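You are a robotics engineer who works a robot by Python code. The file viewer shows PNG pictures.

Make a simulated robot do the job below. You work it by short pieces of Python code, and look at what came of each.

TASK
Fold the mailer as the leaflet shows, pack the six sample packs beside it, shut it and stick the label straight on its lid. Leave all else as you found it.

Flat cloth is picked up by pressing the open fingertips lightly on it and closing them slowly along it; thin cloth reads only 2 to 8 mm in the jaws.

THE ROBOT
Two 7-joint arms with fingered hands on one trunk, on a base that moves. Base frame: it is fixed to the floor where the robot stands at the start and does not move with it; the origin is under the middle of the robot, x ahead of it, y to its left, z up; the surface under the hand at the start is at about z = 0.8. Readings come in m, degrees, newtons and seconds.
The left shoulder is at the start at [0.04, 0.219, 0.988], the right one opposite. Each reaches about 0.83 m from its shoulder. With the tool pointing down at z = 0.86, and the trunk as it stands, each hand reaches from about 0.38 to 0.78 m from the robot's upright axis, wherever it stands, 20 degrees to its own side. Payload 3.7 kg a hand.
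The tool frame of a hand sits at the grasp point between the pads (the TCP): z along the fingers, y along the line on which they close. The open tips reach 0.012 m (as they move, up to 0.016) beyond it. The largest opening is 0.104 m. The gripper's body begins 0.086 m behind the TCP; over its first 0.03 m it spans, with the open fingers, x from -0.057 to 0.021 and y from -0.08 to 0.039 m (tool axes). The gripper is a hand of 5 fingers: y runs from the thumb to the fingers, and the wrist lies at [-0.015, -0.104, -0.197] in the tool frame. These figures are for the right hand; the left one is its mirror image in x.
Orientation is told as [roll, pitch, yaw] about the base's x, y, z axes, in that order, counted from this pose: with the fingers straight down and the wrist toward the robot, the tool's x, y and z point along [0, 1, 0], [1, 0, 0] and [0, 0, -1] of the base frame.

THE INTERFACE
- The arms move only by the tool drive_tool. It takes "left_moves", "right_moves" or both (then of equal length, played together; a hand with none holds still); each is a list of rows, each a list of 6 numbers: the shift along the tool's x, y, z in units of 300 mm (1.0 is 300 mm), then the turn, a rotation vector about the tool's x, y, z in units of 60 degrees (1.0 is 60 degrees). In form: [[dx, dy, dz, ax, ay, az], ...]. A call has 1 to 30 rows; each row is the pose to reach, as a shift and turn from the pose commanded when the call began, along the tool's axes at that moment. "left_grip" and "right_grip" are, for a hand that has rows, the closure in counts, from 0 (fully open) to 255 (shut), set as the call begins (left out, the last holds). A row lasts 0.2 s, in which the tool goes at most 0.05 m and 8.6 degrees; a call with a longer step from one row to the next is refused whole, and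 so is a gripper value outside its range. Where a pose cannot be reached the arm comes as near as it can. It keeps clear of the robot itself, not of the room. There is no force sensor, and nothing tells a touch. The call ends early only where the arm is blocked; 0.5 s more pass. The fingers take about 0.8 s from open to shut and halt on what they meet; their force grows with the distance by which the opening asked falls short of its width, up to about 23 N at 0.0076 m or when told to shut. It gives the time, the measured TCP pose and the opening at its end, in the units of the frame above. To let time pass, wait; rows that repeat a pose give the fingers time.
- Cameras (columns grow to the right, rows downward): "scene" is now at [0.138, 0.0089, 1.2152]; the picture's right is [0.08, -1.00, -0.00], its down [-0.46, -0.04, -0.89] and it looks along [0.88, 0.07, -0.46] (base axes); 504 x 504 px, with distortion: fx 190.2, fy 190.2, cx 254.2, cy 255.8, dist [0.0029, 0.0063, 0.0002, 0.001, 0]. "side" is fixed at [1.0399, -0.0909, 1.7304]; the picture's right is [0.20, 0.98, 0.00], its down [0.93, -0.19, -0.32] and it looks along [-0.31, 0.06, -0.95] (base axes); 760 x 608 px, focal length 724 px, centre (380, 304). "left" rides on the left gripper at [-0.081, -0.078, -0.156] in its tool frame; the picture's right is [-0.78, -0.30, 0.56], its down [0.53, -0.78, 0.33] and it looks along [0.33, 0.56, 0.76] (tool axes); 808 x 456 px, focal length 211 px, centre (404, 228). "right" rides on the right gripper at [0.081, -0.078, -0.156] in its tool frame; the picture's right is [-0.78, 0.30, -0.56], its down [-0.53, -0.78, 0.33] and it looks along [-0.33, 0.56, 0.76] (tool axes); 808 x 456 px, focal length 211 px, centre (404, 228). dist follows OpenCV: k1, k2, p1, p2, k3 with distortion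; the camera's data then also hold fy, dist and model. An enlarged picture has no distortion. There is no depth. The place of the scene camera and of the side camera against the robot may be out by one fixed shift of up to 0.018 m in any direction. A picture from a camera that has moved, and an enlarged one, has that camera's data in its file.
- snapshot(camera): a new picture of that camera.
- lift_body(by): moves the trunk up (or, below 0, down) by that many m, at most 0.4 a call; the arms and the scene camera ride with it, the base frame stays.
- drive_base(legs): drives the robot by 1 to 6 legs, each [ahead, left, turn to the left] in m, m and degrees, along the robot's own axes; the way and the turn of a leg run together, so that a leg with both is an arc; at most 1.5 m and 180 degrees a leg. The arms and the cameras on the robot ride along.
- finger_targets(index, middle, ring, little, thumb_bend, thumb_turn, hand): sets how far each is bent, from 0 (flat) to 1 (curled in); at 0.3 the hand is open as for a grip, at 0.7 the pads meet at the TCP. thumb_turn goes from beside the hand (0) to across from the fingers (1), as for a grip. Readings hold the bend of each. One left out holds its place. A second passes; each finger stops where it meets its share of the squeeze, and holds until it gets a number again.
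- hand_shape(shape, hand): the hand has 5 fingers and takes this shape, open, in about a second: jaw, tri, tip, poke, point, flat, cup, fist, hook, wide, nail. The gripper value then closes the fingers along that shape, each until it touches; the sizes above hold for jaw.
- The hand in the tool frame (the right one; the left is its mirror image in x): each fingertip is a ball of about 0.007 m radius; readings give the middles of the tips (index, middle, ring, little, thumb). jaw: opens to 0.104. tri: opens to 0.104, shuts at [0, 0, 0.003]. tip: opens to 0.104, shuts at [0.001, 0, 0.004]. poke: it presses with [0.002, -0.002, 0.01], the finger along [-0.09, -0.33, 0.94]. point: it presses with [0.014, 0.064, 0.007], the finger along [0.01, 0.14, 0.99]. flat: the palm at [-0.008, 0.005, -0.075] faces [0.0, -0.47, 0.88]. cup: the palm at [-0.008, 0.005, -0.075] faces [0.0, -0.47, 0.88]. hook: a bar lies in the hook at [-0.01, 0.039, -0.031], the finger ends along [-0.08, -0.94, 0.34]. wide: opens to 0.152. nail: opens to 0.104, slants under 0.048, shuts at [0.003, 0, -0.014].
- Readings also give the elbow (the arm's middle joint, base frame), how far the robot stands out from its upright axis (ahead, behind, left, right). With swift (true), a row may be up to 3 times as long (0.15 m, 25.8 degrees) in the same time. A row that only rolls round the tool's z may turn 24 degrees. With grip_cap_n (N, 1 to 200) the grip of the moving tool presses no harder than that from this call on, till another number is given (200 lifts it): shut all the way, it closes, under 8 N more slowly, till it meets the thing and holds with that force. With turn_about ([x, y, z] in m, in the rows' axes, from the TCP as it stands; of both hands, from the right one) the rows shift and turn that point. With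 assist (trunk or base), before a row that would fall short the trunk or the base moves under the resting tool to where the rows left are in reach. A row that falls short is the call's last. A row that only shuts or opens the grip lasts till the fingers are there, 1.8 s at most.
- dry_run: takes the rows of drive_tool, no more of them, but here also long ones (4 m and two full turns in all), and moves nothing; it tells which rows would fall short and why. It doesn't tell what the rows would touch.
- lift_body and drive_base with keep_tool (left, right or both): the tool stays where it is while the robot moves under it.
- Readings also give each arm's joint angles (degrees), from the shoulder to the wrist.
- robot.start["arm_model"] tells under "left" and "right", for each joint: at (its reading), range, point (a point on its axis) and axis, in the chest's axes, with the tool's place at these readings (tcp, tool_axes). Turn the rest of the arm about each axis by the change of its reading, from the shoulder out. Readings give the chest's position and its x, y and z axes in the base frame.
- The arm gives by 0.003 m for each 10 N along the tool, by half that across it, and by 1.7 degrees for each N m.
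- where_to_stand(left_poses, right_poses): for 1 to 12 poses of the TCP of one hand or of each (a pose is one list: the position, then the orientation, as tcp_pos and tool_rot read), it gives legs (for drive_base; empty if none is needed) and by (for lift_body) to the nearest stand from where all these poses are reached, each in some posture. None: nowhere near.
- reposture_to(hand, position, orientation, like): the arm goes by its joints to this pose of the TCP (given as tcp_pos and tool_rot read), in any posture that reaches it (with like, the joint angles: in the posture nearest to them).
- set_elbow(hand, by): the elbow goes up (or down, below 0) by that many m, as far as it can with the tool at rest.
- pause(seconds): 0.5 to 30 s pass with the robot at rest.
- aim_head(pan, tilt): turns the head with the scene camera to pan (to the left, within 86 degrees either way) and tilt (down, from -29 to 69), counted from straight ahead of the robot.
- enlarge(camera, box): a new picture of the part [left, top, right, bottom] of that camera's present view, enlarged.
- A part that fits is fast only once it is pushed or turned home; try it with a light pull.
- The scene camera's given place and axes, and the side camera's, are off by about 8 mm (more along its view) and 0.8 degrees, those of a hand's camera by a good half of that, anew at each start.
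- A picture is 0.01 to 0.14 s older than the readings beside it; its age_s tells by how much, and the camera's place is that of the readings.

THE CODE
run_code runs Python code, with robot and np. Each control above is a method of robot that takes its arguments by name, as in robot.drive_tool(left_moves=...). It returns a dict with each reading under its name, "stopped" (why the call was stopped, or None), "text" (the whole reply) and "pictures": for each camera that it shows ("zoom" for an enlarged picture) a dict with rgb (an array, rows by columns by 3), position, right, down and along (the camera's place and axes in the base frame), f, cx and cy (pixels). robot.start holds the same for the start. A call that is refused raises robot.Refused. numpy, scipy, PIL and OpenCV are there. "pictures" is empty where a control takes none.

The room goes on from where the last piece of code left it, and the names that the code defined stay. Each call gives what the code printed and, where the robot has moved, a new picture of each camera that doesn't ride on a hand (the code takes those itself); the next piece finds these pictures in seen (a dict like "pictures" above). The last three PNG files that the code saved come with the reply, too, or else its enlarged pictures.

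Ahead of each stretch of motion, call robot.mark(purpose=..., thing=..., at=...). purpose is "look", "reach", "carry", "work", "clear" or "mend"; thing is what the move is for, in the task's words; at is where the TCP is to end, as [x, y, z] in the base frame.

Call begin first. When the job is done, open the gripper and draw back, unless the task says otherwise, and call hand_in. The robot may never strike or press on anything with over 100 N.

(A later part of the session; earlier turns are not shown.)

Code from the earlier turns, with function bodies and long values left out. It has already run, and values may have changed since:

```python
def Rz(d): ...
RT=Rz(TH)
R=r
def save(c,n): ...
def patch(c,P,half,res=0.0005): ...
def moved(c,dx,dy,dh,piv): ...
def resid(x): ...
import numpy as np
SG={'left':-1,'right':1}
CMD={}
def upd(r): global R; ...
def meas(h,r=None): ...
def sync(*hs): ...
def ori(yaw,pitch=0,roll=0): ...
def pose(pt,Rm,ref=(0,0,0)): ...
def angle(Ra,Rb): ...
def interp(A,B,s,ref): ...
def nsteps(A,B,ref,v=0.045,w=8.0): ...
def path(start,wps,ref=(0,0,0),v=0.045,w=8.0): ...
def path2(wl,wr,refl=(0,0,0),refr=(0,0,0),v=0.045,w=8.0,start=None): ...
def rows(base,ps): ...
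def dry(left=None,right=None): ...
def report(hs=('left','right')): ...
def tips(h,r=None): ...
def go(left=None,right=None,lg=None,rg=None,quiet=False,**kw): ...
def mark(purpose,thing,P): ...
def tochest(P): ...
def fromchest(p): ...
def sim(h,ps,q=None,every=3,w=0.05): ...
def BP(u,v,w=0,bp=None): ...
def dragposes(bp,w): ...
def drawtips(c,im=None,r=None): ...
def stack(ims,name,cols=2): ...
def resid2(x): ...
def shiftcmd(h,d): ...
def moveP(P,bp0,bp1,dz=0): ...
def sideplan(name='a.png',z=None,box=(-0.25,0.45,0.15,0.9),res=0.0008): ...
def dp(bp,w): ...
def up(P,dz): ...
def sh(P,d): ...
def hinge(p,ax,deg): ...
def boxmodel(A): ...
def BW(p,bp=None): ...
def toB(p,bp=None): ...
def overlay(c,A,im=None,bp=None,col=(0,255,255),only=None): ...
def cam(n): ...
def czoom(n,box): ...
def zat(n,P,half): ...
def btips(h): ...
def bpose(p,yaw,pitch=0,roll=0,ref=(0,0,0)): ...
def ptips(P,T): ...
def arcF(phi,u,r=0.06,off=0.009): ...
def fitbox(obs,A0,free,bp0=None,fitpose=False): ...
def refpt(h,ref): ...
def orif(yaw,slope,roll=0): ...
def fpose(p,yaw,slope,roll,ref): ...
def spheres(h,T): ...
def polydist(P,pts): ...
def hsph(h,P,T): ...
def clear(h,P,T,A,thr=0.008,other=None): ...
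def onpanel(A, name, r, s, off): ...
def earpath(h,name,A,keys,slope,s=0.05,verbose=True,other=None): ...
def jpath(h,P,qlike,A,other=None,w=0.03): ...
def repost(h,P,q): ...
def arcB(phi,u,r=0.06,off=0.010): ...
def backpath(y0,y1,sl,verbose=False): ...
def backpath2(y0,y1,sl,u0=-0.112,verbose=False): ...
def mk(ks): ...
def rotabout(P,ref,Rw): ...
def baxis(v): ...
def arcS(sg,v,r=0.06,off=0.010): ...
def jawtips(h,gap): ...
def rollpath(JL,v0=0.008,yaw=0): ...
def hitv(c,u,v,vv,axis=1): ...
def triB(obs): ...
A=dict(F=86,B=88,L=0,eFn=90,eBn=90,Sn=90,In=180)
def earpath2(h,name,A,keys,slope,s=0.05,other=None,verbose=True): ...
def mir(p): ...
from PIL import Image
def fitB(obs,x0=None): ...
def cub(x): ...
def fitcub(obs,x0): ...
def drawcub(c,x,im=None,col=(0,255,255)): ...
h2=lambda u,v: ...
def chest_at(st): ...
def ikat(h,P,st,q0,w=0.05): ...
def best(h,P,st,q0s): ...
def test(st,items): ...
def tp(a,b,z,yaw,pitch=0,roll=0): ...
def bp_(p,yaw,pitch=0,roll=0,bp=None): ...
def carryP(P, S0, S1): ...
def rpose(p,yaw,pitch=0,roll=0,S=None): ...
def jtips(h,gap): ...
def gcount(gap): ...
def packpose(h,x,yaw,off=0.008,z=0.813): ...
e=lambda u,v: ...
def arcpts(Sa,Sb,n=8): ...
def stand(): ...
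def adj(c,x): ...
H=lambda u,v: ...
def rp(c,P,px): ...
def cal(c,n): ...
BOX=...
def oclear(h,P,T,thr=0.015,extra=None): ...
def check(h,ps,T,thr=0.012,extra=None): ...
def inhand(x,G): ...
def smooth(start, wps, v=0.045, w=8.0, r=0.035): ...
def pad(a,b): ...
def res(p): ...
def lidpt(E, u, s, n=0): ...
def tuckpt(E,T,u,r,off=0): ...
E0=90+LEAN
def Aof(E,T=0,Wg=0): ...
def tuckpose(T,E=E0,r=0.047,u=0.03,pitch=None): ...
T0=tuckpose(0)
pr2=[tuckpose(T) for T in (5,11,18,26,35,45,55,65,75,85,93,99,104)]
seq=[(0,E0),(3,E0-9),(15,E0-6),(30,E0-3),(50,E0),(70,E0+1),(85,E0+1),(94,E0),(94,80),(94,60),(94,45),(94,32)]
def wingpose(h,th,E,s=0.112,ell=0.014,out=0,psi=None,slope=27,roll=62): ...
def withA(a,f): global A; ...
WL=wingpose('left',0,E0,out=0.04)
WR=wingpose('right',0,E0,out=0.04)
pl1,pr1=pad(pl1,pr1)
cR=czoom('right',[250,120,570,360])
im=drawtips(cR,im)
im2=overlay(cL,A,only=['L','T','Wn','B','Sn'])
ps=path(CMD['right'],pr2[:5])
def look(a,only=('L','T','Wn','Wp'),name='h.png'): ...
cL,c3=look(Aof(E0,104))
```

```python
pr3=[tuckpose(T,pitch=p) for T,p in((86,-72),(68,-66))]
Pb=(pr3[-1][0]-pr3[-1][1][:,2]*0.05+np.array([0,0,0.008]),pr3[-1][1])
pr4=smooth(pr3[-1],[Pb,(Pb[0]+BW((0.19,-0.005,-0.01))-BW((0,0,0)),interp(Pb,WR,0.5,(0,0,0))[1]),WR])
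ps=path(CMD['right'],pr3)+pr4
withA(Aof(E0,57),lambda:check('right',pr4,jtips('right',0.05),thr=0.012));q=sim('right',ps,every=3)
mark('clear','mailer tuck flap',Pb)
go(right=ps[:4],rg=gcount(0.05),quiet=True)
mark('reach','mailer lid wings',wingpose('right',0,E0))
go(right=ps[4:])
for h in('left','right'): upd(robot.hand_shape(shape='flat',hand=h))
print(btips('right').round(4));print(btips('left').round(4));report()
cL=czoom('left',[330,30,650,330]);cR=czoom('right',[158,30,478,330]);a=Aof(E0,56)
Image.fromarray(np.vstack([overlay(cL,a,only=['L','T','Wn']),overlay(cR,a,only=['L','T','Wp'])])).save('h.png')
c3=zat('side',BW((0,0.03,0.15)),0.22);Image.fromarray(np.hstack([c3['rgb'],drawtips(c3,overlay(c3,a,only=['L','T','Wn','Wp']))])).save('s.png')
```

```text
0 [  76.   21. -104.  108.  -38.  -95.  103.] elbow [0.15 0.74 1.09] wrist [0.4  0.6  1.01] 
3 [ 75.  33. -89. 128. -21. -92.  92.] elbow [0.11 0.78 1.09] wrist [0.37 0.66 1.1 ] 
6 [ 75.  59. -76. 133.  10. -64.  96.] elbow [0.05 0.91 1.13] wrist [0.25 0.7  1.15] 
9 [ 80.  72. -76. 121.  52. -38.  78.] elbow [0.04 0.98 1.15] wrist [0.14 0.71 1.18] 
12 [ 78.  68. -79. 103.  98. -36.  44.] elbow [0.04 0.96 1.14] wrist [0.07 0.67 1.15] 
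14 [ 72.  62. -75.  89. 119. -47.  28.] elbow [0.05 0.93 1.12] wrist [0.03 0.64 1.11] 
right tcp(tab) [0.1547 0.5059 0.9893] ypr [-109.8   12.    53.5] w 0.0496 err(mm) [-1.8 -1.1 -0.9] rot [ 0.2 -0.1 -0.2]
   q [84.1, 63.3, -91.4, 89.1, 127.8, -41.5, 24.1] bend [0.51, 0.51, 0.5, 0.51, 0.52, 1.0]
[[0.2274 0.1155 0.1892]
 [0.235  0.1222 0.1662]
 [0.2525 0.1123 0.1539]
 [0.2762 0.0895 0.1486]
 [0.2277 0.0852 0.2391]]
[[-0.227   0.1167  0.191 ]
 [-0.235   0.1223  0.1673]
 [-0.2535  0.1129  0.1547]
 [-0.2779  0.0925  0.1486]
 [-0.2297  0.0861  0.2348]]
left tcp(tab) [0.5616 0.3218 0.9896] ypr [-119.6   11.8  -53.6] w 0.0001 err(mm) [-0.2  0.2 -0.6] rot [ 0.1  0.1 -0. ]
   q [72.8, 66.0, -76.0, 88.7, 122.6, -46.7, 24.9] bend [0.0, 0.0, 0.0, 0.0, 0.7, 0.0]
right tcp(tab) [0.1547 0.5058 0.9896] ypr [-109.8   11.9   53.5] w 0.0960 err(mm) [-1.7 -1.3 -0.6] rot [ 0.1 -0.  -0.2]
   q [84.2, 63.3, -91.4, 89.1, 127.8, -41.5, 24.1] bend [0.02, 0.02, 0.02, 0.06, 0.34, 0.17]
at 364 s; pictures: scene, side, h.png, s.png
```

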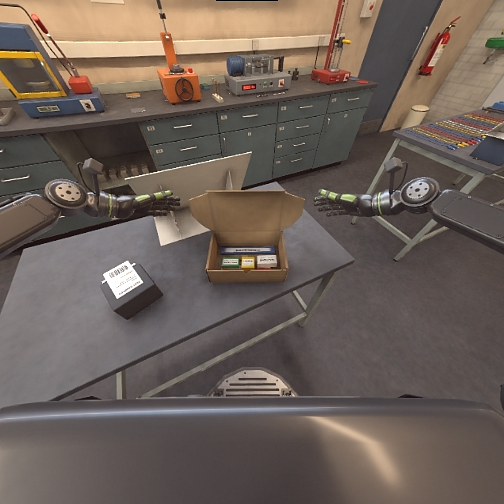

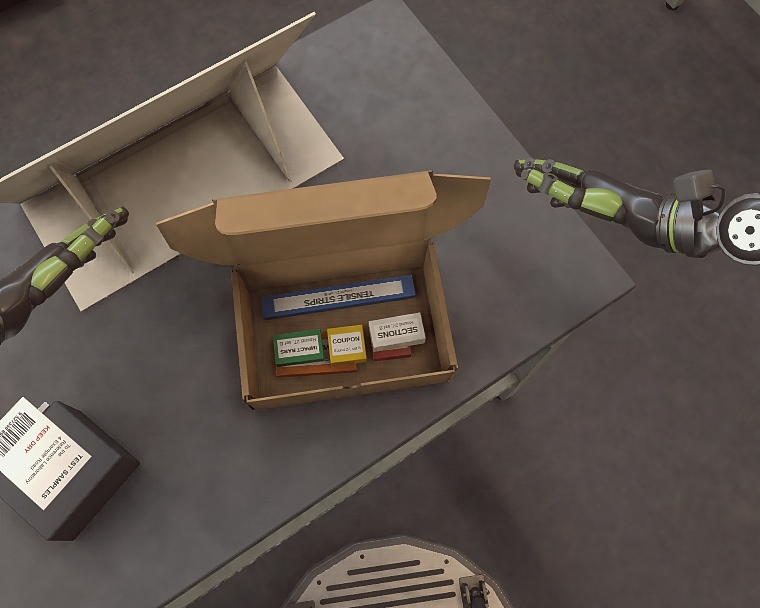

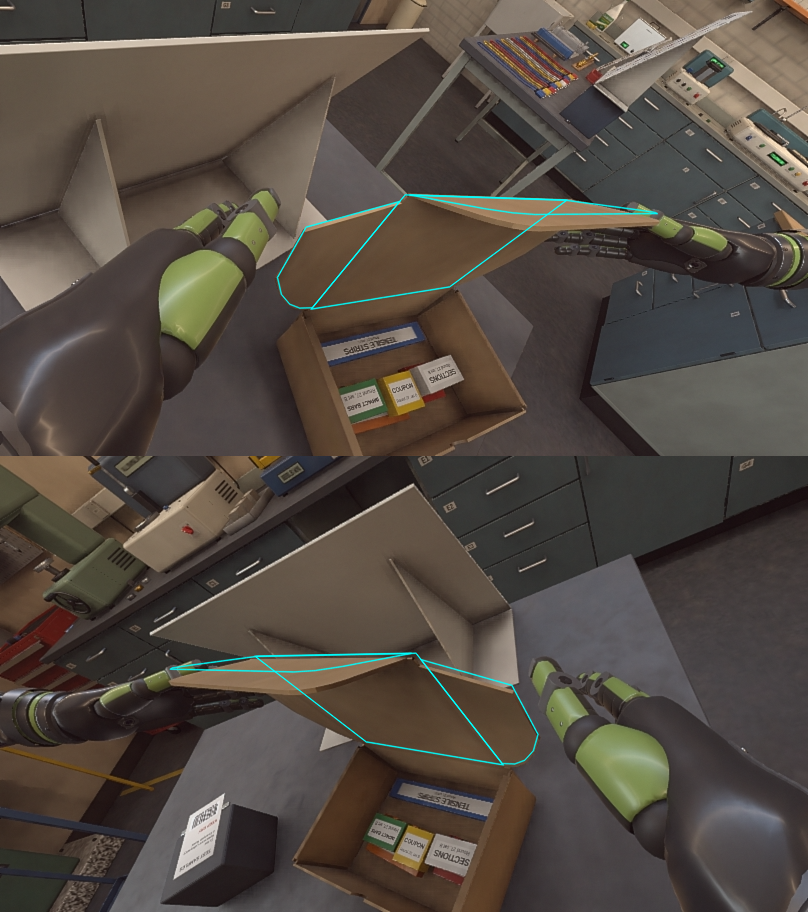

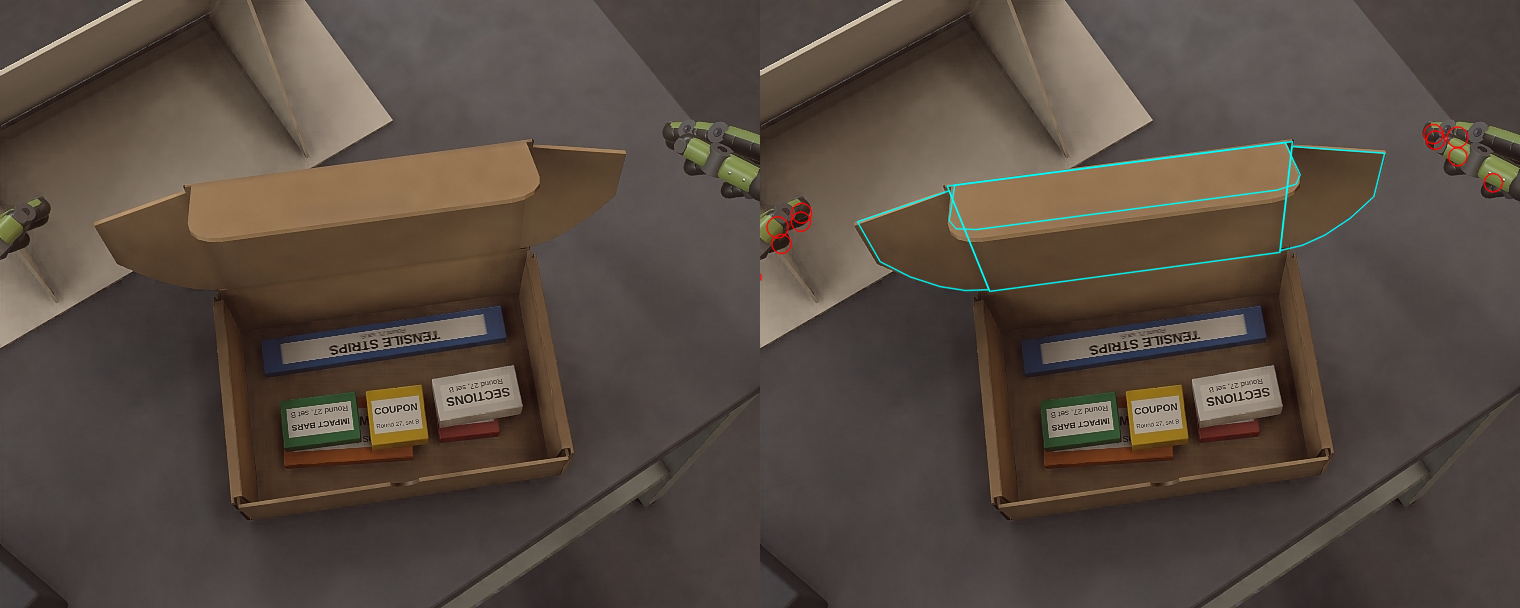

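```python
print(R['left_fingertips'],R['right_fingertips'])
m=np.array([-1,1,1.]);F_=(np.array(R['left_fingertips'])*m+np.array(R['right_fingertips']))/2;FT={'right':F_,'left':F_*m}
A.update(T=62)
def wingpose(h,th,E,s=0.112,ell=0.014,out=0,psi=None,slope=27,roll=None):
    sg=SG[h];psi=np.interp(th,[0,85],[30,13]) if psi is None else psi;roll=np.interp(E,[50,90],[52,62]) if roll is None else roll
    t=np.radians(th);p=np.radians(psi+1);C=np.array([0.117,0]);e=np.array([np.cos(t),np.sin(t)]);m=np.array([np.sin(t),-np.cos(t)]);f=np.array([-np.sin(p),-np.cos(p)]);g=np.array([np.cos(p),-np.sin(p)])
    tip=C+0.068*e+0.0015*m+0.008*g+ell*f
    if (tip-C)@m<0.0085: tip=C+(0.068-ell)*e+0.0085*m
    return fpose(lidpt(E,sg*(tip[0]+out),s,tip[1]),90+sg*psi,slope,sg*roll,FT[h][0])
for th,E in seq:
    P=wingpose('right',th,E);print(th,E,ptips(P,FT['right'])[[0,1,4]].round(3).tolist(),withA(Aof(E,62,th),lambda:oclear('right',P,FT['right'],0.008)))
cz1=czoom('left',[420,200,520,270]);cz2=czoom('right',[320,190,420,260]);Image.fromarray(np.vstack([cz1['rgb'],cz2['rgb']])).save('h.png')
cz=zat('side',BW((-0.12,0.08,0.08)),0.03);cz3=zat('side',BW((0.12,0.08,0.08)),0.03);Image.fromarray(np.hstack([cz['rgb'],cz3['rgb']])).save('s.png')
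```

```text
[[-0.012, 0.0956, -0.025], [0.0109, 0.1052, -0.0186], [0.0331, 0.097, -0.0241], [0.055, 0.0763, -0.036], [-0.0414, 0.0565, -0.0467]] [[0.011, 0.0929, -0.0225], [-0.0109, 0.1035, -0.0164], [-0.0324, 0.095, -0.0212], [-0.0535, 0.0719, -0.0325], [0.0466, 0.053, -0.046]]
0 95.0 [[0.185, 0.113, 0.189], [0.192, 0.119, 0.165], [0.186, 0.083, 0.235]] Wp:idx 2
3 86.0 [[0.185, 0.092, 0.191], [0.193, 0.099, 0.168], [0.186, 0.061, 0.238]] Wp:idx 3
15 89.0 [[0.184, 0.084, 0.19], [0.192, 0.09, 0.167], [0.183, 0.053, 0.237]] Wp:idx 3
30 92.0 [[0.178, 0.073, 0.191], [0.186, 0.079, 0.168], [0.176, 0.043, 0.238]] Wp:idx 3
50 95.0 [[0.164, 0.061, 0.193], [0.173, 0.065, 0.17], [0.16, 0.03, 0.24]] Wp:idx 3
70 96.0 [[0.145, 0.05, 0.195], [0.154, 0.054, 0.172], [0.139, 0.02, 0.242]] Wp:idxT 2
85 96.0 [[0.13, 0.045, 0.195], [0.139, 0.049, 0.172], [0.123, 0.015, 0.242]] Wp:idxT -0
94 95.0 [[0.122, 0.042, 0.195], [0.131, 0.045, 0.171], [0.114, 0.012, 0.242]] Wp:idxT 0
94 80 [[0.122, 0.013, 0.179], [0.132, 0.017, 0.156], [0.113, -0.017, 0.226]] Wp:idxT -0
94 60 [[0.122, -0.017, 0.148], [0.133, -0.012, 0.126], [0.111, -0.049, 0.193]] T:th 7 | Wp:idxT -0
94 45 [[0.122, -0.032, 0.119], [0.134, -0.026, 0.098], [0.11, -0.064, 0.163]] T:th -3 | Wp:idxT -0
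94 32 [[0.122, -0.038, 0.092], [0.134, -0.033, 0.07], [0.11, -0.07, 0.136]] T:th -7 | Wp:idxT -0 | Ip:midT 5
at 364 s; pictures: h.png, s.png
```

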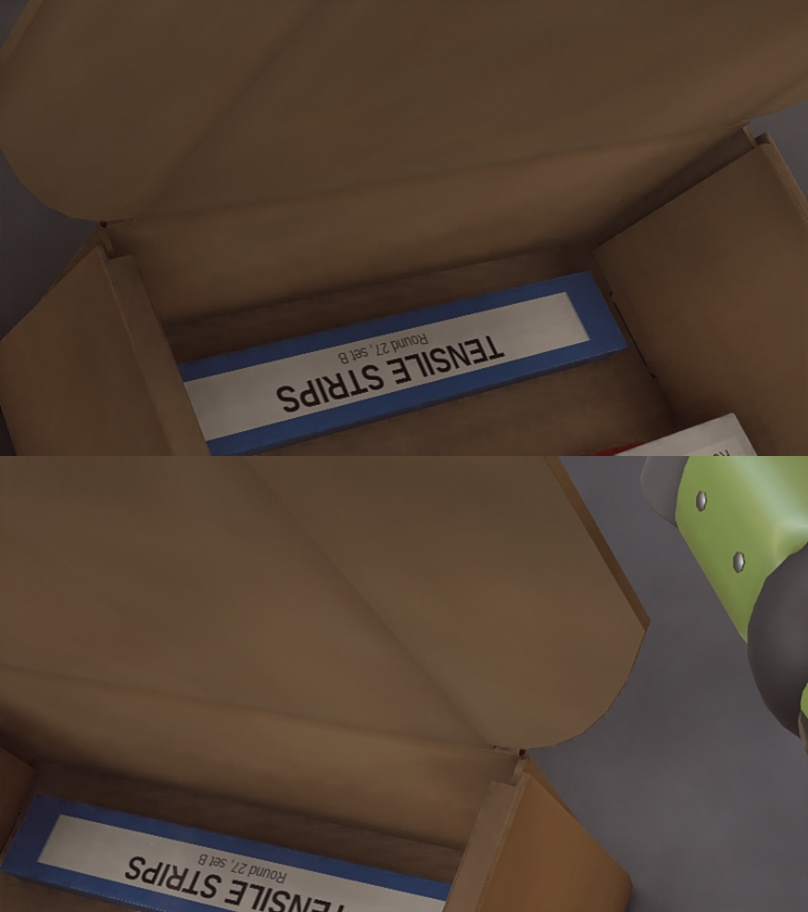

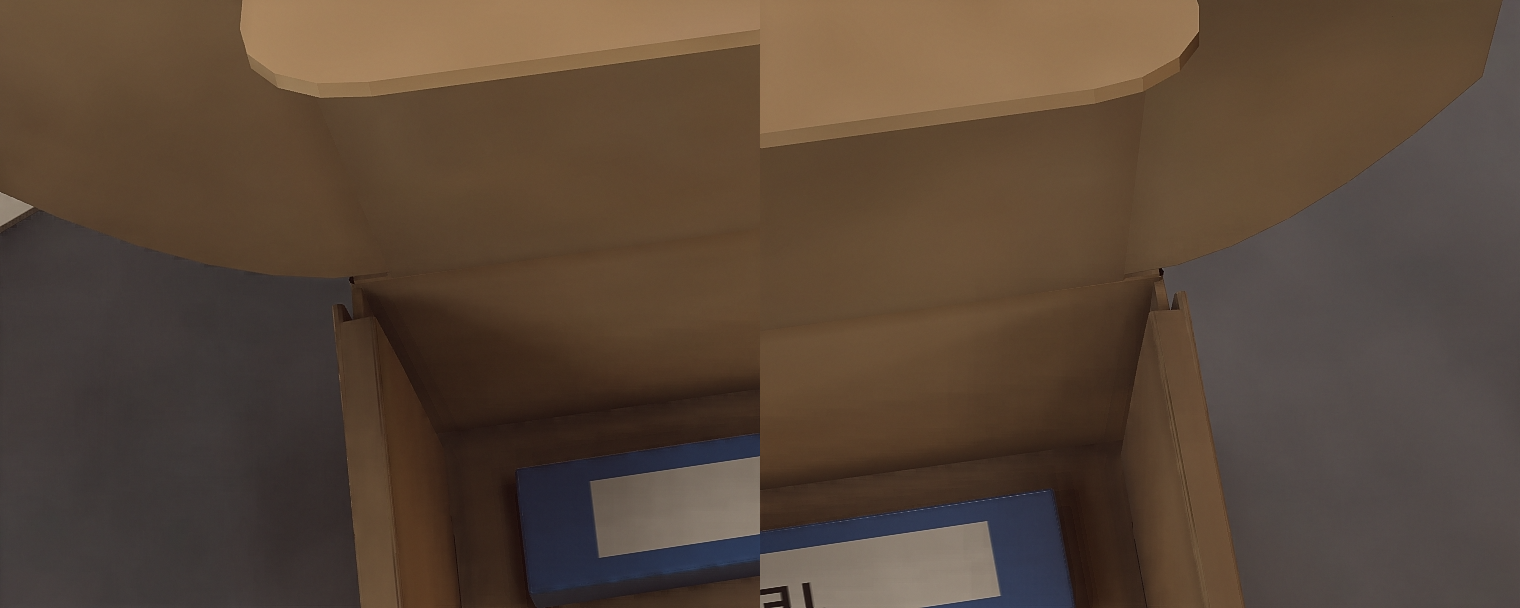

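```python
for h in('left','right'): upd(robot.finger_targets(index=0.11,hand=h))
print(R['left_fingertips'],R['right_fingertips'],R['left_bend'],R['right_bend'])
for h in('left','right'):
    T=np.array(R[h+'_fingertips']);print(h,(T@[0,0.883,0.469]).round(4),(T@[0,-0.469,0.883]).round(4))
c3=zat('side',BW((0.2,0.09,0.19)),0.07);c4=zat('side',BW((-0.2,0.09,0.19)),0.07);Image.fromarray(np.hstack([drawtips(c4),drawtips(c3)])).save('s.png')
```

```text
[[-0.0102, 0.0832, -0.0117], [0.0107, 0.1068, -0.0195], [0.0331, 0.097, -0.0241], [0.055, 0.0763, -0.036], [-0.0414, 0.0565, -0.0467]] [[0.0085, 0.0857, -0.0133], [-0.0102, 0.1062, -0.0201], [-0.0326, 0.0966, -0.0242], [-0.055, 0.0749, -0.0343], [0.0403, 0.0554, -0.047]] [0.11, 0.0, 0.0, 0.0, 0.7, 0.0] [0.1, 0.0, 0.0, 0.0, 0.32, 0.0]
left [0.068  0.0852 0.0743 0.0505 0.028 ] [-0.0494 -0.0673 -0.0668 -0.0676 -0.0677]
right [0.0694 0.0843 0.0739 0.05   0.0269] [-0.0519 -0.0676 -0.0667 -0.0654 -0.0675]
at 366 s; pictures: scene, side, s.png
```

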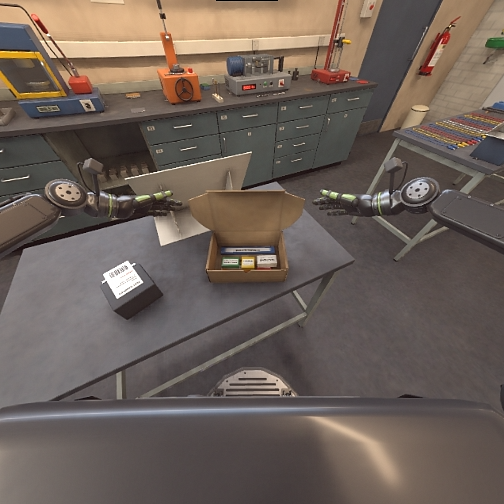

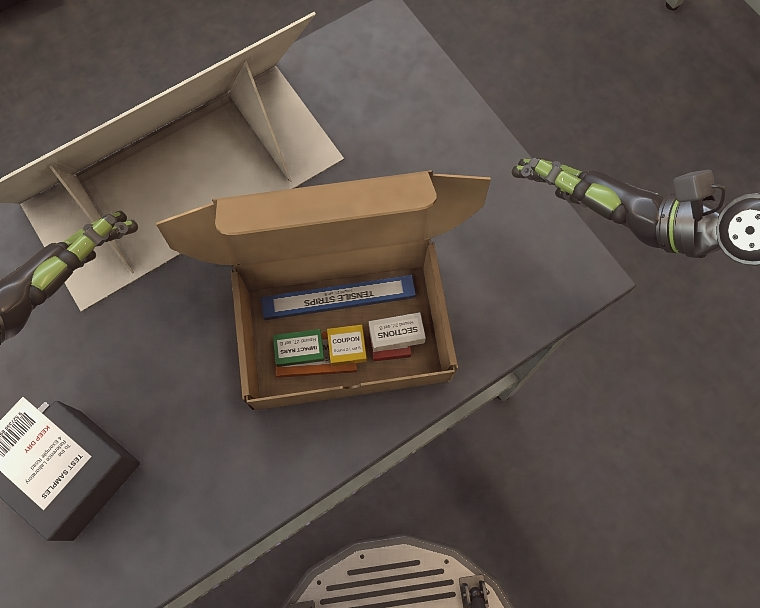

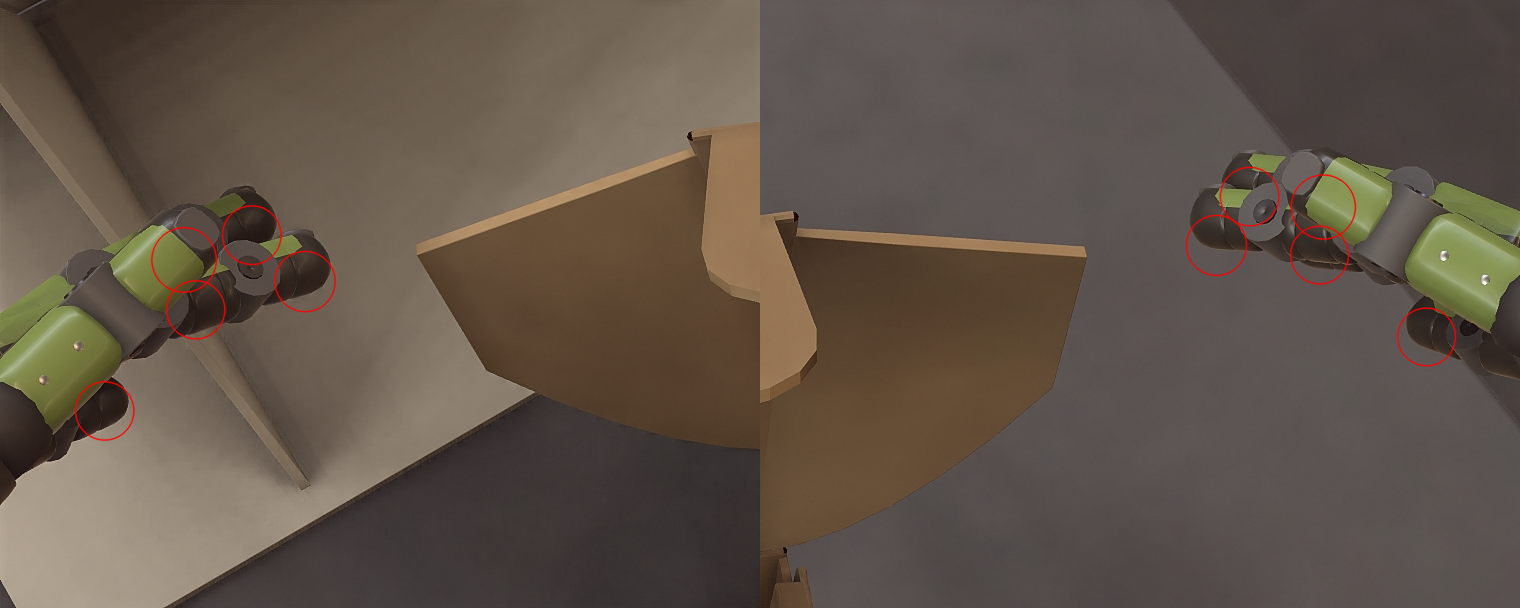

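```python
s3=zat('scene',BW((0.2,0.09,0.19)),0.07);s4=zat('scene',BW((-0.2,0.09,0.19)),0.07)
Image.fromarray(np.hstack([drawtips(s4,overlay(s4,A,only=['Wn'])),drawtips(s3,overlay(s3,A,only=['Wp']))])).resize((1512,756),Image.LANCZOS).save('c.png')
l1=czoom('left',[370,110,500,230]);r1=czoom('right',[308,110,438,230])
Image.fromarray(np.vstack([drawtips(l1,overlay(l1,A,only=['Wn'])),drawtips(r1,overlay(r1,A,only=['Wp']))])).save('h.png')
Image.fromarray(np.hstack([drawtips(c4,overlay(c4,A,only=['Wn'])),drawtips(c3,overlay(c3,A,only=['Wp']))])).save('s.png')
print(btips('left').round(4),btips('right').round(4),A)
```

```text
[[-0.2188  0.1019  0.1846]
 [-0.2356  0.1241  0.1678]
 [-0.2536  0.1129  0.1548]
 [-0.278   0.0925  0.1487]
 [-0.2298  0.086   0.2349]] [[0.2223 0.1064 0.1833]
 [0.2373 0.1255 0.1683]
 [0.2549 0.1143 0.155 ]
 [0.2783 0.0925 0.1478]
 [0.2321 0.0869 0.2341]] {'F': 90, 'B': 87, 'L': -2, 'eFn': 90, 'eBn': 90, 'Sn': 90, 'In': 180, 'eFp': 95, 'eBp': 90, 'Sp': 90, 'Ip': 180, 'T': 62}
at 366 s; pictures: c.png, h.png, s.png
```

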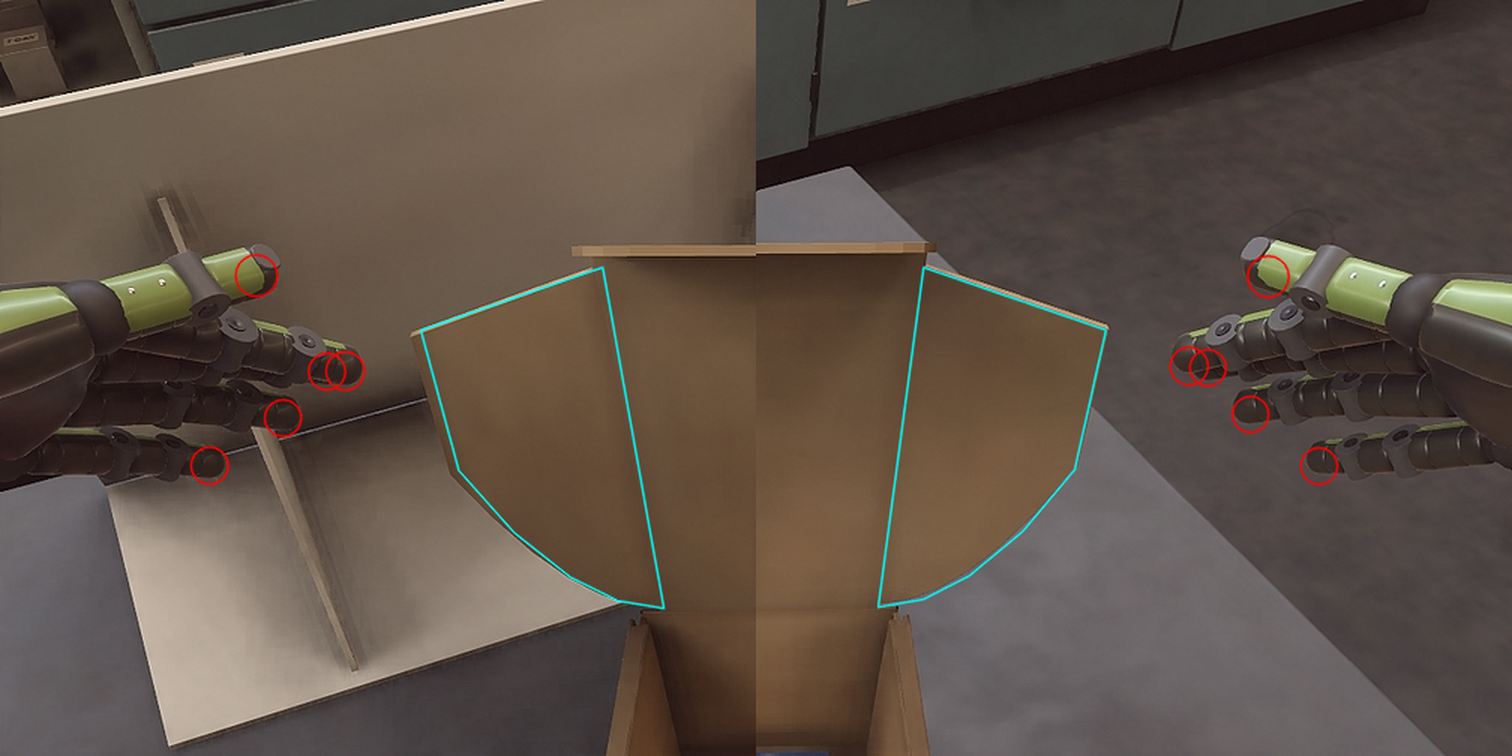

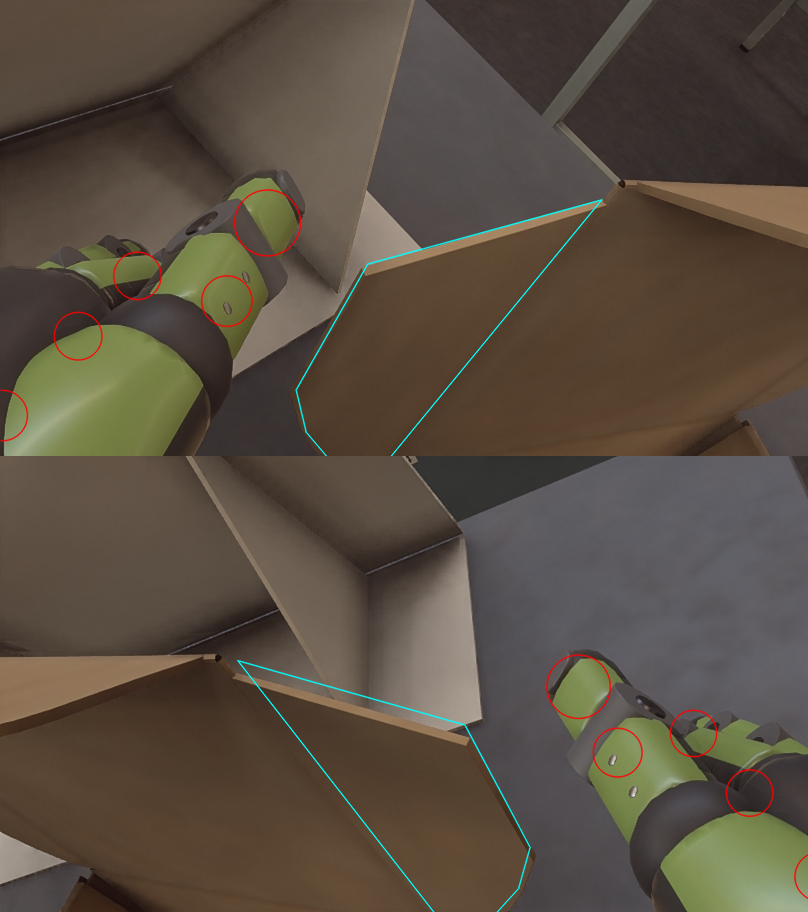

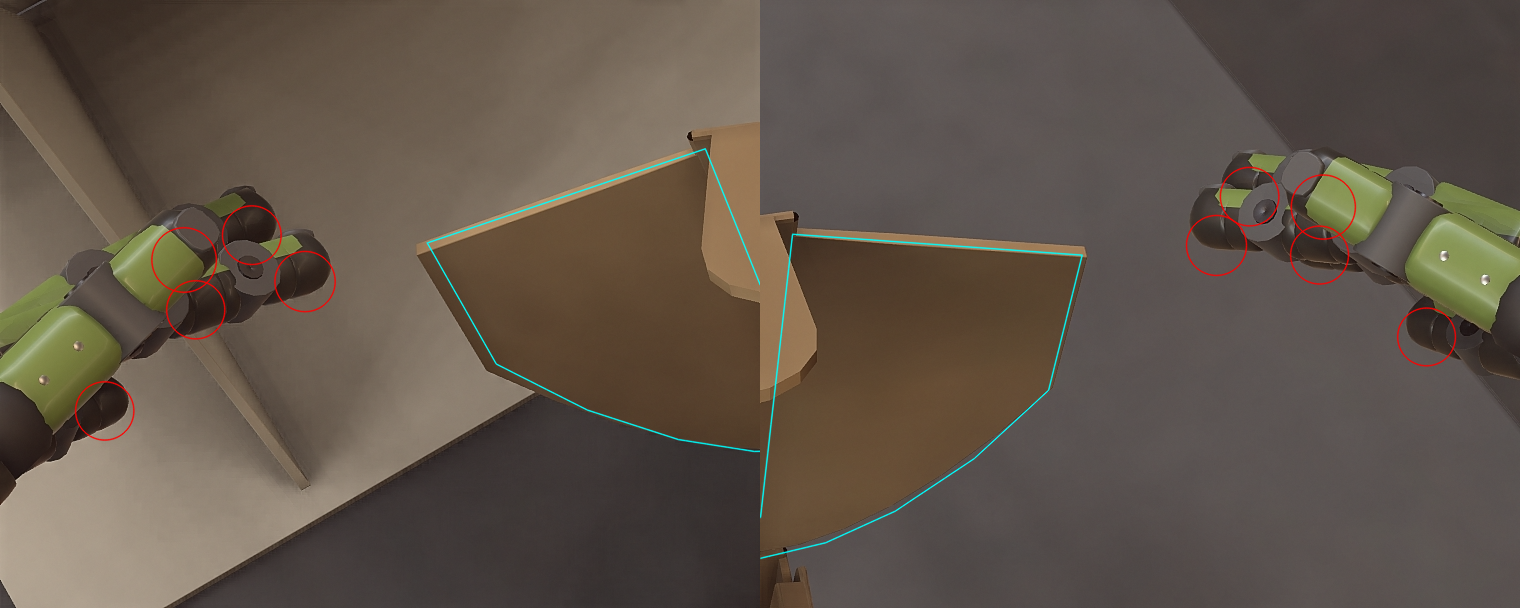

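```python
m=np.array([-1,1,1.]);F_=(np.array(R['left_fingertips'])*m+np.array(R['right_fingertips']))/2;FT2={'right':F_,'left':F_*m}
SD=np.array([0,0.883,0.469]);ND=np.array([0,-0.469,0.883]);fd=np.cos(np.radians(25))*SD+np.sin(np.radians(25))*ND
DV=-0.002
def wingpose(h,th,E,s=0.112,ell=0.014,out=0,psi=None,slope=22,roll=76):
    sg=SG[h];psi=np.interp(th,[0,70],[5,-3]) if psi is None else psi
    Rm=orif(90+sg*psi,slope,sg*roll);d=Rz(-BOX[2])@RT.T@Rm@fd;p=np.arctan2(-sg*d[0],d[1])
    t=np.radians(th);C=np.array([0.1175,0]);e=np.array([np.cos(t),np.sin(t)]);m=np.array([np.sin(t),-np.cos(t)]);f=np.array([-np.sin(p),-np.cos(p)]);g=np.array([np.cos(p),-np.sin(p)])
    tip=C+0.069*e+0.0015*m+0.0075*g+ell*f
    if (tip-C)@m<0.0085: tip=C+(0.069-ell)*e+0.0085*m
    return pose(BP(*(lidpt(E,sg*(tip[0]+out),s,tip[1])+[-0.001,DV,0])),Rm,FT2[h][0])
seq=[(0,E0),(3,E0-9),(15,E0-6),(30,E0-3),(50,E0),(70,E0+1),(85,E0+1),(94,E0),(94,80),(94,60),(94,45),(94,32)]
for th,E in seq:
    P=wingpose('right',th,E);print(th,E,ptips(P,FT2['right'])[[0,1,4]].round(3).tolist(),withA(Aof(E,62,th),lambda:oclear('right',P,FT2['right'],0.008)),'|L',withA(Aof(E,62,th),lambda:oclear('left',wingpose('left',th,E),FT2['left'],0.02)))
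for h in('left','right'): q=sim(h,path(CMD[h],[wingpose(h,0,E0,out=0.012)]+[wingpose(h,*x) for x in seq]),every=5)
```

```text
0 95.0 [[0.184, 0.111, 0.189], [0.205, 0.122, 0.169], [0.195, 0.087, 0.236]] Wp:idx -1 |L Wn:idx 1
3 86.0 [[0.185, 0.09, 0.191], [0.205, 0.101, 0.171], [0.195, 0.065, 0.239]] Wp:idx -0 |L Wn:idx 2
15 89.0 [[0.183, 0.082, 0.19], [0.203, 0.092, 0.17], [0.193, 0.057, 0.238]] Wp:idx -0 |L Wn:idx 1
30 92.0 [[0.177, 0.071, 0.191], [0.198, 0.08, 0.171], [0.186, 0.046, 0.239]] Wp:idx -0 |L Wn:idx 1
50 95.0 [[0.163, 0.058, 0.193], [0.184, 0.067, 0.173], [0.171, 0.032, 0.241]] Wp:idx -1 |L Wn:idx 1
70 96.0 [[0.143, 0.047, 0.195], [0.165, 0.055, 0.175], [0.151, 0.021, 0.243]] Wp:idxT -1 |L Wn:idxT 1
85 96.0 [[0.13, 0.042, 0.196], [0.151, 0.05, 0.175], [0.137, 0.016, 0.243]] Wp:idxT -1 |L Wn:idxT 1
94 95.0 [[0.121, 0.039, 0.195], [0.143, 0.047, 0.175], [0.129, 0.013, 0.243]] Wp:idxT -0 |L Wn:idxT 2
94 80 [[0.121, 0.01, 0.179], [0.143, 0.018, 0.159], [0.129, -0.016, 0.227]] Wp:idxT -0 |L Wn:idxT 2
94 60 [[0.121, -0.02, 0.148], [0.143, -0.012, 0.128], [0.129, -0.046, 0.195]] Wp:idxT -0 |L T:th 16 | Wn:idxT 2
94 45 [[0.121, -0.034, 0.118], [0.143, -0.026, 0.098], [0.129, -0.06, 0.166]] Wp:idxT -0 |L F:lit 17 | T:th 10 | Wn:idxT 2 | In:ringT 19
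94 32 [[0.121, -0.04, 0.091], [0.143, -0.032, 0.071], [0.129, -0.066, 0.138]] T:th 7 | Wp:idxT -1 | Ip:idxT 4 |L F:midP 11 | T:th 9 | Wn:idxT 1 | In:idxT 4
0 [ 72.  67. -77.  94. 118. -39.  34.] elbow [0.95 0.53 1.13] wrist [0.74 0.33 1.11] 
5 [ 64.  65. -75. 113.  44. -27. 123.] elbow [0.95 0.53 1.1 ] wrist [0.67 0.42 1.08] 
10 [ 48.  58. -59. 131.  21. -53. 143.] elbow [0.93 0.53 1.05] wrist [0.64 0.52 1.09] 
15 [ 19.  54. -53. 139.  -4. -55. 145.] elbow [0.94 0.6  0.98] wrist [0.65 0.6  1.01] 
16 [ 12.  52. -51. 136.  -9. -51. 145.] elbow [0.95 0.62 0.97] wrist [0.66 0.61 0.98] 
0 [ 83.  64. -92.  94. 122. -33.  34.] elbow [0.04 0.94 1.15] wrist [0.05 0.65 1.11] 
5 [ 70.  61. -82. 112.  38. -28. 131.] elbow [0.05 0.93 1.11] wrist [0.16 0.66 1.08] 
10 [ 53.  53. -65. 130.  19. -56. 145.] elbow [0.07 0.91 1.05] wrist [0.26 0.69 1.09] 
15 [ 24.  49. -59. 138.  -5. -59. 145.] elbow [0.11 0.97 0.97] wrist [0.31 0.76 1.01] 
16 [ 18.  48. -57. 135. -10. -55. 145.] elbow [0.12 0.98 0.96] wrist [0.31 0.76 0.98]
at 366 s; pictures: none, as the robot has not moved
```

```python
def wp(h,th,E,**k): 
    k.setdefault('slope',28);k.setdefault('s',0.110);return wingpose(h,th,E,**k)
def both(f,states,v=0.02,w=6):
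    return path2([f('left',*x) for x in states],[f('right',*x) for x in states],FT2['left'][0],FT2['right'][0],v=v,w=w)
for h in('left','right'): q=sim(h,path(CMD[h],[wp(h,0,E0,out=0.008)]+[wp(h,*x) for x in seq],ref=FT2[h][0]),every=4)
L1,R1=path2([wp('left',0,E0,out=0.008)],[wp('right',0,E0,out=0.008)],FT2['left'][0],FT2['right'][0],v=0.02,w=5)
mark('work','mailer lid wings',wp('right',94,E0))
go(left=L1,right=R1);print(btips('left')[0].round(4),btips('right')[0].round(4))
L1,R1=both(wp,[(0,E0),(3,E0-5),(6,E0-9),(16,E0-7),(30,E0-4),(45,E0-1)],v=0.012)
go(left=L1,right=R1);print(btips('left')[0].round(4),btips('right')[0].round(4),ptips(CMD['right'],FT2['right'])[0].round(4))
def look2(a,P=(0,0.04,0.17),half=0.16):
    c3=zat('side',BW(P),half);Image.fromarray(np.hstack([c3['rgb'],overlay(c3,a,only=['L','T','Wn','Wp','F','Sn','Sp'])])).save('s.png')
    cb=zat('scene',BW(P),half+0.06);Image.fromarray(np.hstack([cb['rgb'],overlay(cb,a,only=['L','T','Wn','Wp','F','Sn','Sp'])])).resize((1512,756),Image.LANCZOS).save('c.png');return c3,cb
c3,cb=look2(Aof(E0-1,62,45))
```

```text
0 [ 72.  67. -77.  94. 117. -40.  36.] elbow [0.95 0.53 1.13] wrist [0.74 0.33 1.11] 
4 [ 74.  65. -82. 111.  59. -29. 116.] elbow [0.95 0.52 1.13] wrist [0.68 0.41 1.1 ] 
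8 [ 65.  67. -74. 123.  43. -39. 133.] elbow [0.95 0.53 1.11] wrist [0.67 0.46 1.11] 
12 [ 56.  55. -64. 132.  29. -60. 145.] elbow [0.91 0.51 1.06] wrist [0.62 0.53 1.11] 
16 [ 26.  56. -60. 137.   1. -56. 149.] elbow [0.94 0.58 1.  ] wrist [0.65 0.6  1.01] 
0 [ 84.  64. -93.  94. 121. -34.  36.] elbow [0.04 0.94 1.15] wrist [0.05 0.65 1.11] 
4 [ 84.  61. -95. 111.  52. -27. 127.] elbow [0.04 0.92 1.15] wrist [0.15 0.65 1.1 ] 
8 [ 73.  62. -82. 122.  39. -40. 139.] elbow [0.04 0.93 1.12] wrist [0.19 0.68 1.11] 
12 [ 61.  50. -70. 130.  27. -62. 148.] elbow [0.07 0.88 1.07] wrist [0.28 0.68 1.11] 
16 [ 31.  51. -66. 136.   0. -60. 150.] elbow [0.1  0.95 0.99] wrist [0.31 0.75 1.01] 
left tcp(tab) [0.4906 0.3321 1.0026] ypr [-90.9  18.3 -64.3] w 0.0391 err(mm) [-0.1 -1.2 -0.4] rot [-0.  -0.2 -0. ]
   q [75.7, 65.5, -84.4, 111.2, 58.8, -29.0, 117.1] bend [0.11, 0.0, 0.0, 0.0, 0.7, 0.0]
right tcp(tab) [0.2121 0.4614 1.0039] ypr [-138.3   18.6   64.4] w 0.0396 err(mm) [-1.4  1.2  0.9] rot [ 0.2 -0.2 -0. ]
   q [91.4, 60.7, -103.7, 111.1, 50.3, -24.6, 132.5] bend [0.11, 0.0, 0.0, 0.0, 0.32, 0.0]
[-0.193   0.1115  0.187 ] [0.1938 0.1095 0.1867]
left tcp(tab) [0.4842 0.388  1.0077] ypr [-84.9  18.3 -64.2] w 0.0401 err(mm) [ 3.2 -1.5  0.8] rot [ 0.  -0.3  0.8]
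   q [71.6, 66.2, -80.4, 126.4, 36.8, -42.9, 142.8] bend [0.13, 0.0, 0.0, 0.0, 0.7, 0.0]
right tcp(tab) [0.2588 0.4923 1.0062] ypr [-143.8   18.1   64.6] w 0.0386 err(mm) [-3.6  2.7 -0.7] rot [-0.2  0.1 -0.4]
   q [86.7, 61.4, -98.3, 126.0, 30.8, -41.0, 154.4] bend [0.12, 0.0, 0.0, 0.0, 0.32, 0.0]
[-0.1681  0.0569  0.1901] [0.1671 0.0594 0.1922] [0.1663 0.0599 0.1905]
at 371 s; pictures: scene, side, s.png, c.png
```

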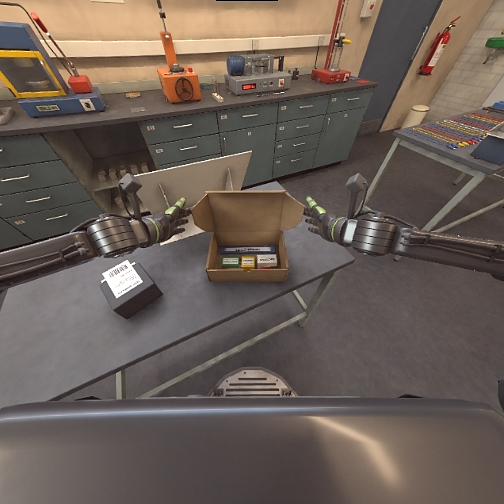

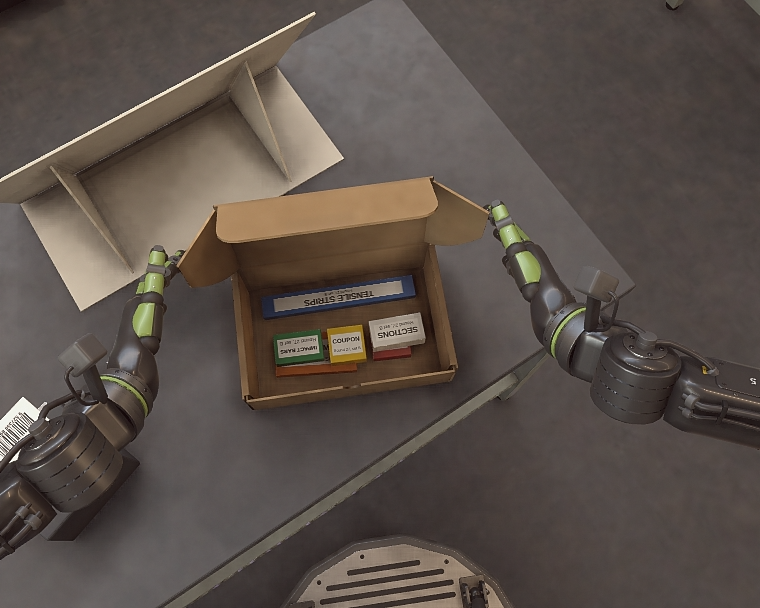

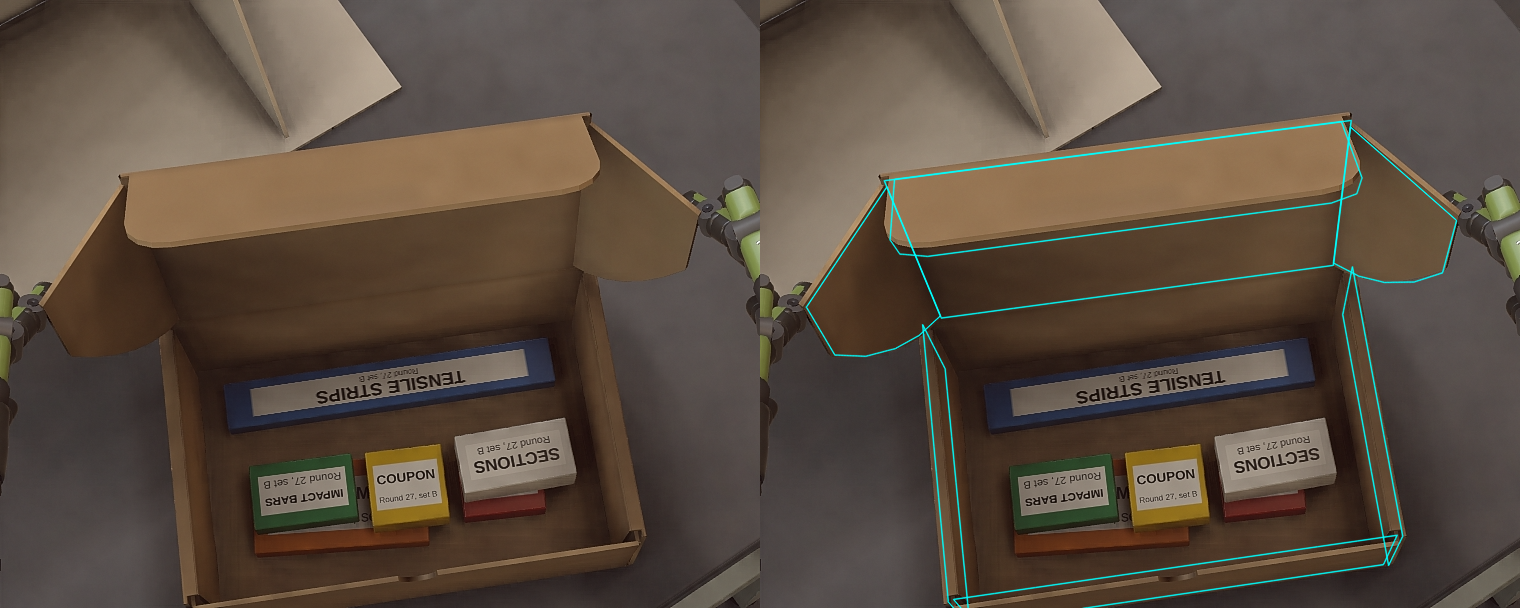

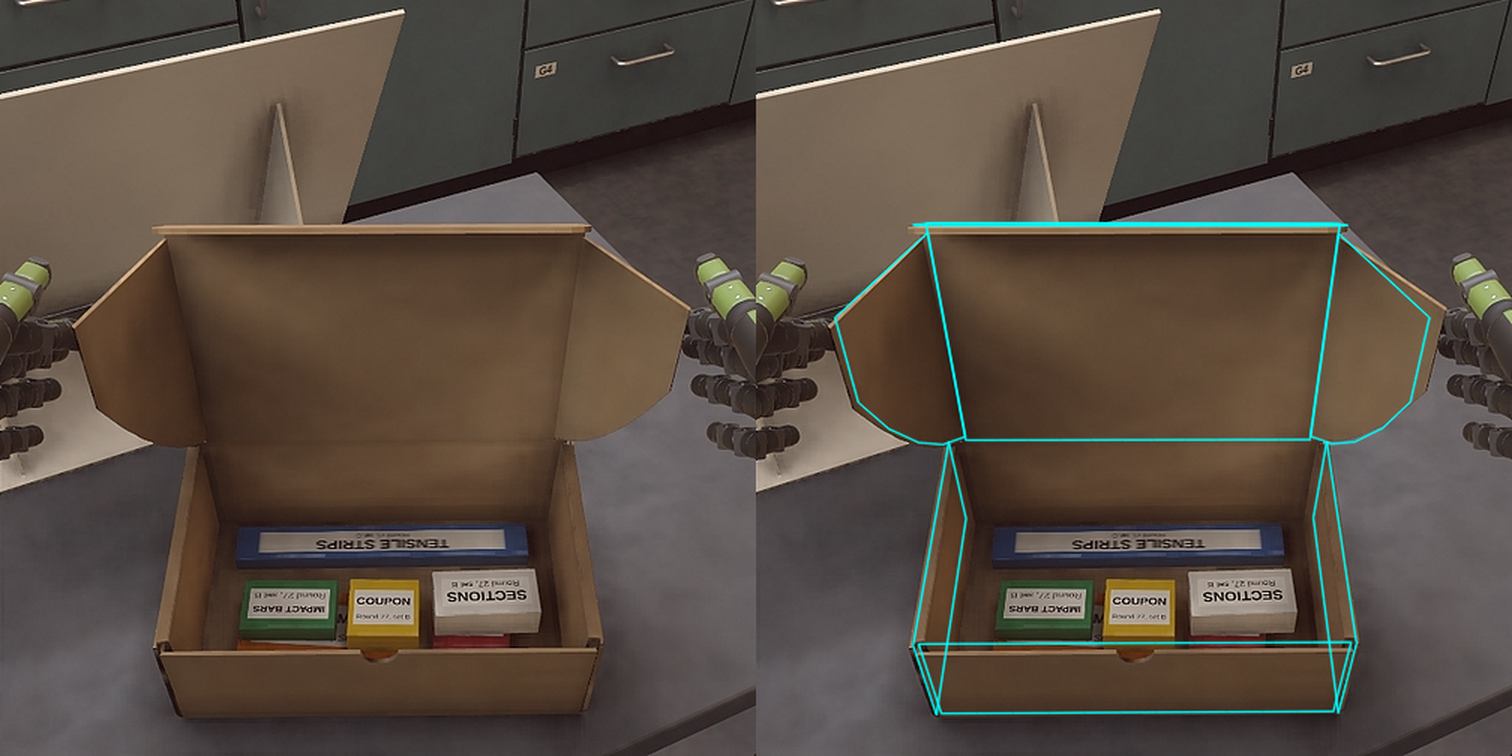

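```python
def wq(h,th,E,**k):
    k.setdefault('roll',np.interp(th,[45,94],[76,70]));k.setdefault('psi',np.interp(th,[0,45,94],[5,0,0]));k.setdefault('out',-0.001);return wp(h,th,E,**k)
L1,R1=both(wq,[(58,E0),(72,E0+1),(84,E0+1),(94,E0)],v=0.012)
L2,R2=path2([wq('left',94,E) for E in(80,60,45,33)],[wq('right',94,E) for E in(80,60,45,33)],FT2['left'][0],FT2['right'][0],start=(L1[-1],R1[-1]))
sim('right',R1+R2,every=2);dry(L1+L2,R1+R2)
go(left=L1,right=R1);print(btips('left')[0].round(4),btips('right')[0].round(4),ptips(CMD['right'],FT2['right'])[0].round(4))
c3,cb=look2(Aof(E0,62,90))
```

```text
0 [ 84.  60. -95. 126.  32. -43. 152.] elbow [0.04 0.92 1.14] wrist [0.22 0.68 1.11] 
2 [ 79.  58. -88. 127.  33. -48. 148.] elbow [0.05 0.91 1.13] wrist [0.23 0.68 1.11] 
4 [ 75.  55. -84. 128.  34. -53. 145.] elbow [0.05 0.9  1.12] wrist [0.25 0.68 1.12] 
6 [ 68.  55. -80. 134.  28. -58. 146.] elbow [0.05 0.9  1.09] wrist [0.27 0.71 1.1 ] 
8 [ 51.  56. -79. 138.  11. -59. 149.] elbow [0.06 0.93 1.05] wrist [0.29 0.75 1.04] 
9 [ 44.  56. -77. 136.   6. -57. 149.] elbow [0.07 0.94 1.03] wrist [0.29 0.75 1.02] 
DRY: every row is in reach
left fingertips at the last pose, as now bent (base frame): [[0.817, -0.191, 0.893], [0.803, -0.219, 0.875], [0.822, -0.226, 0.862], [0.853, -0.236, 0.855], [0.832, -0.202, 0.945]]
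right fingertips at the last pose, as now bent (base frame): [[0.821, 0.059, 0.896], [0.82, 0.07, 0.875], [0.839, 0.075, 0.861], [0.871, 0.081, 0.855], [0.846, 0.051, 0.945]]
left tcp(tab) [0.4514 0.4274 1.0061] ypr [-86.9  15.7 -59.7] w 0.0394 err(mm) [-0.  -1.9  1. ] rot [-0.1  0.1  0.4]
   q [72.5, 59.3, -80.3, 130.9, 34.5, -53.8, 142.9] bend [0.14, 0.0, 0.0, 0.0, 0.7, 0.0]
right tcp(tab) [0.3106 0.4952 1.0053] ypr [-142.4   15.9   59.5] w 0.0396 err(mm) [-1.3  1.9  0.2] rot [ 0.1 -0.  -0.5]
   q [87.8, 54.2, -97.5, 129.9, 31.6, -51.7, 153.9] bend [0.0, 0.0, 0.0, 0.0, 0.32, 0.0]
[-0.1197  0.0375  0.1937] [0.1377 0.0453 0.1965] [0.1201 0.0383 0.1929]
at 373 s; pictures: scene, side, s.png, c.png
```

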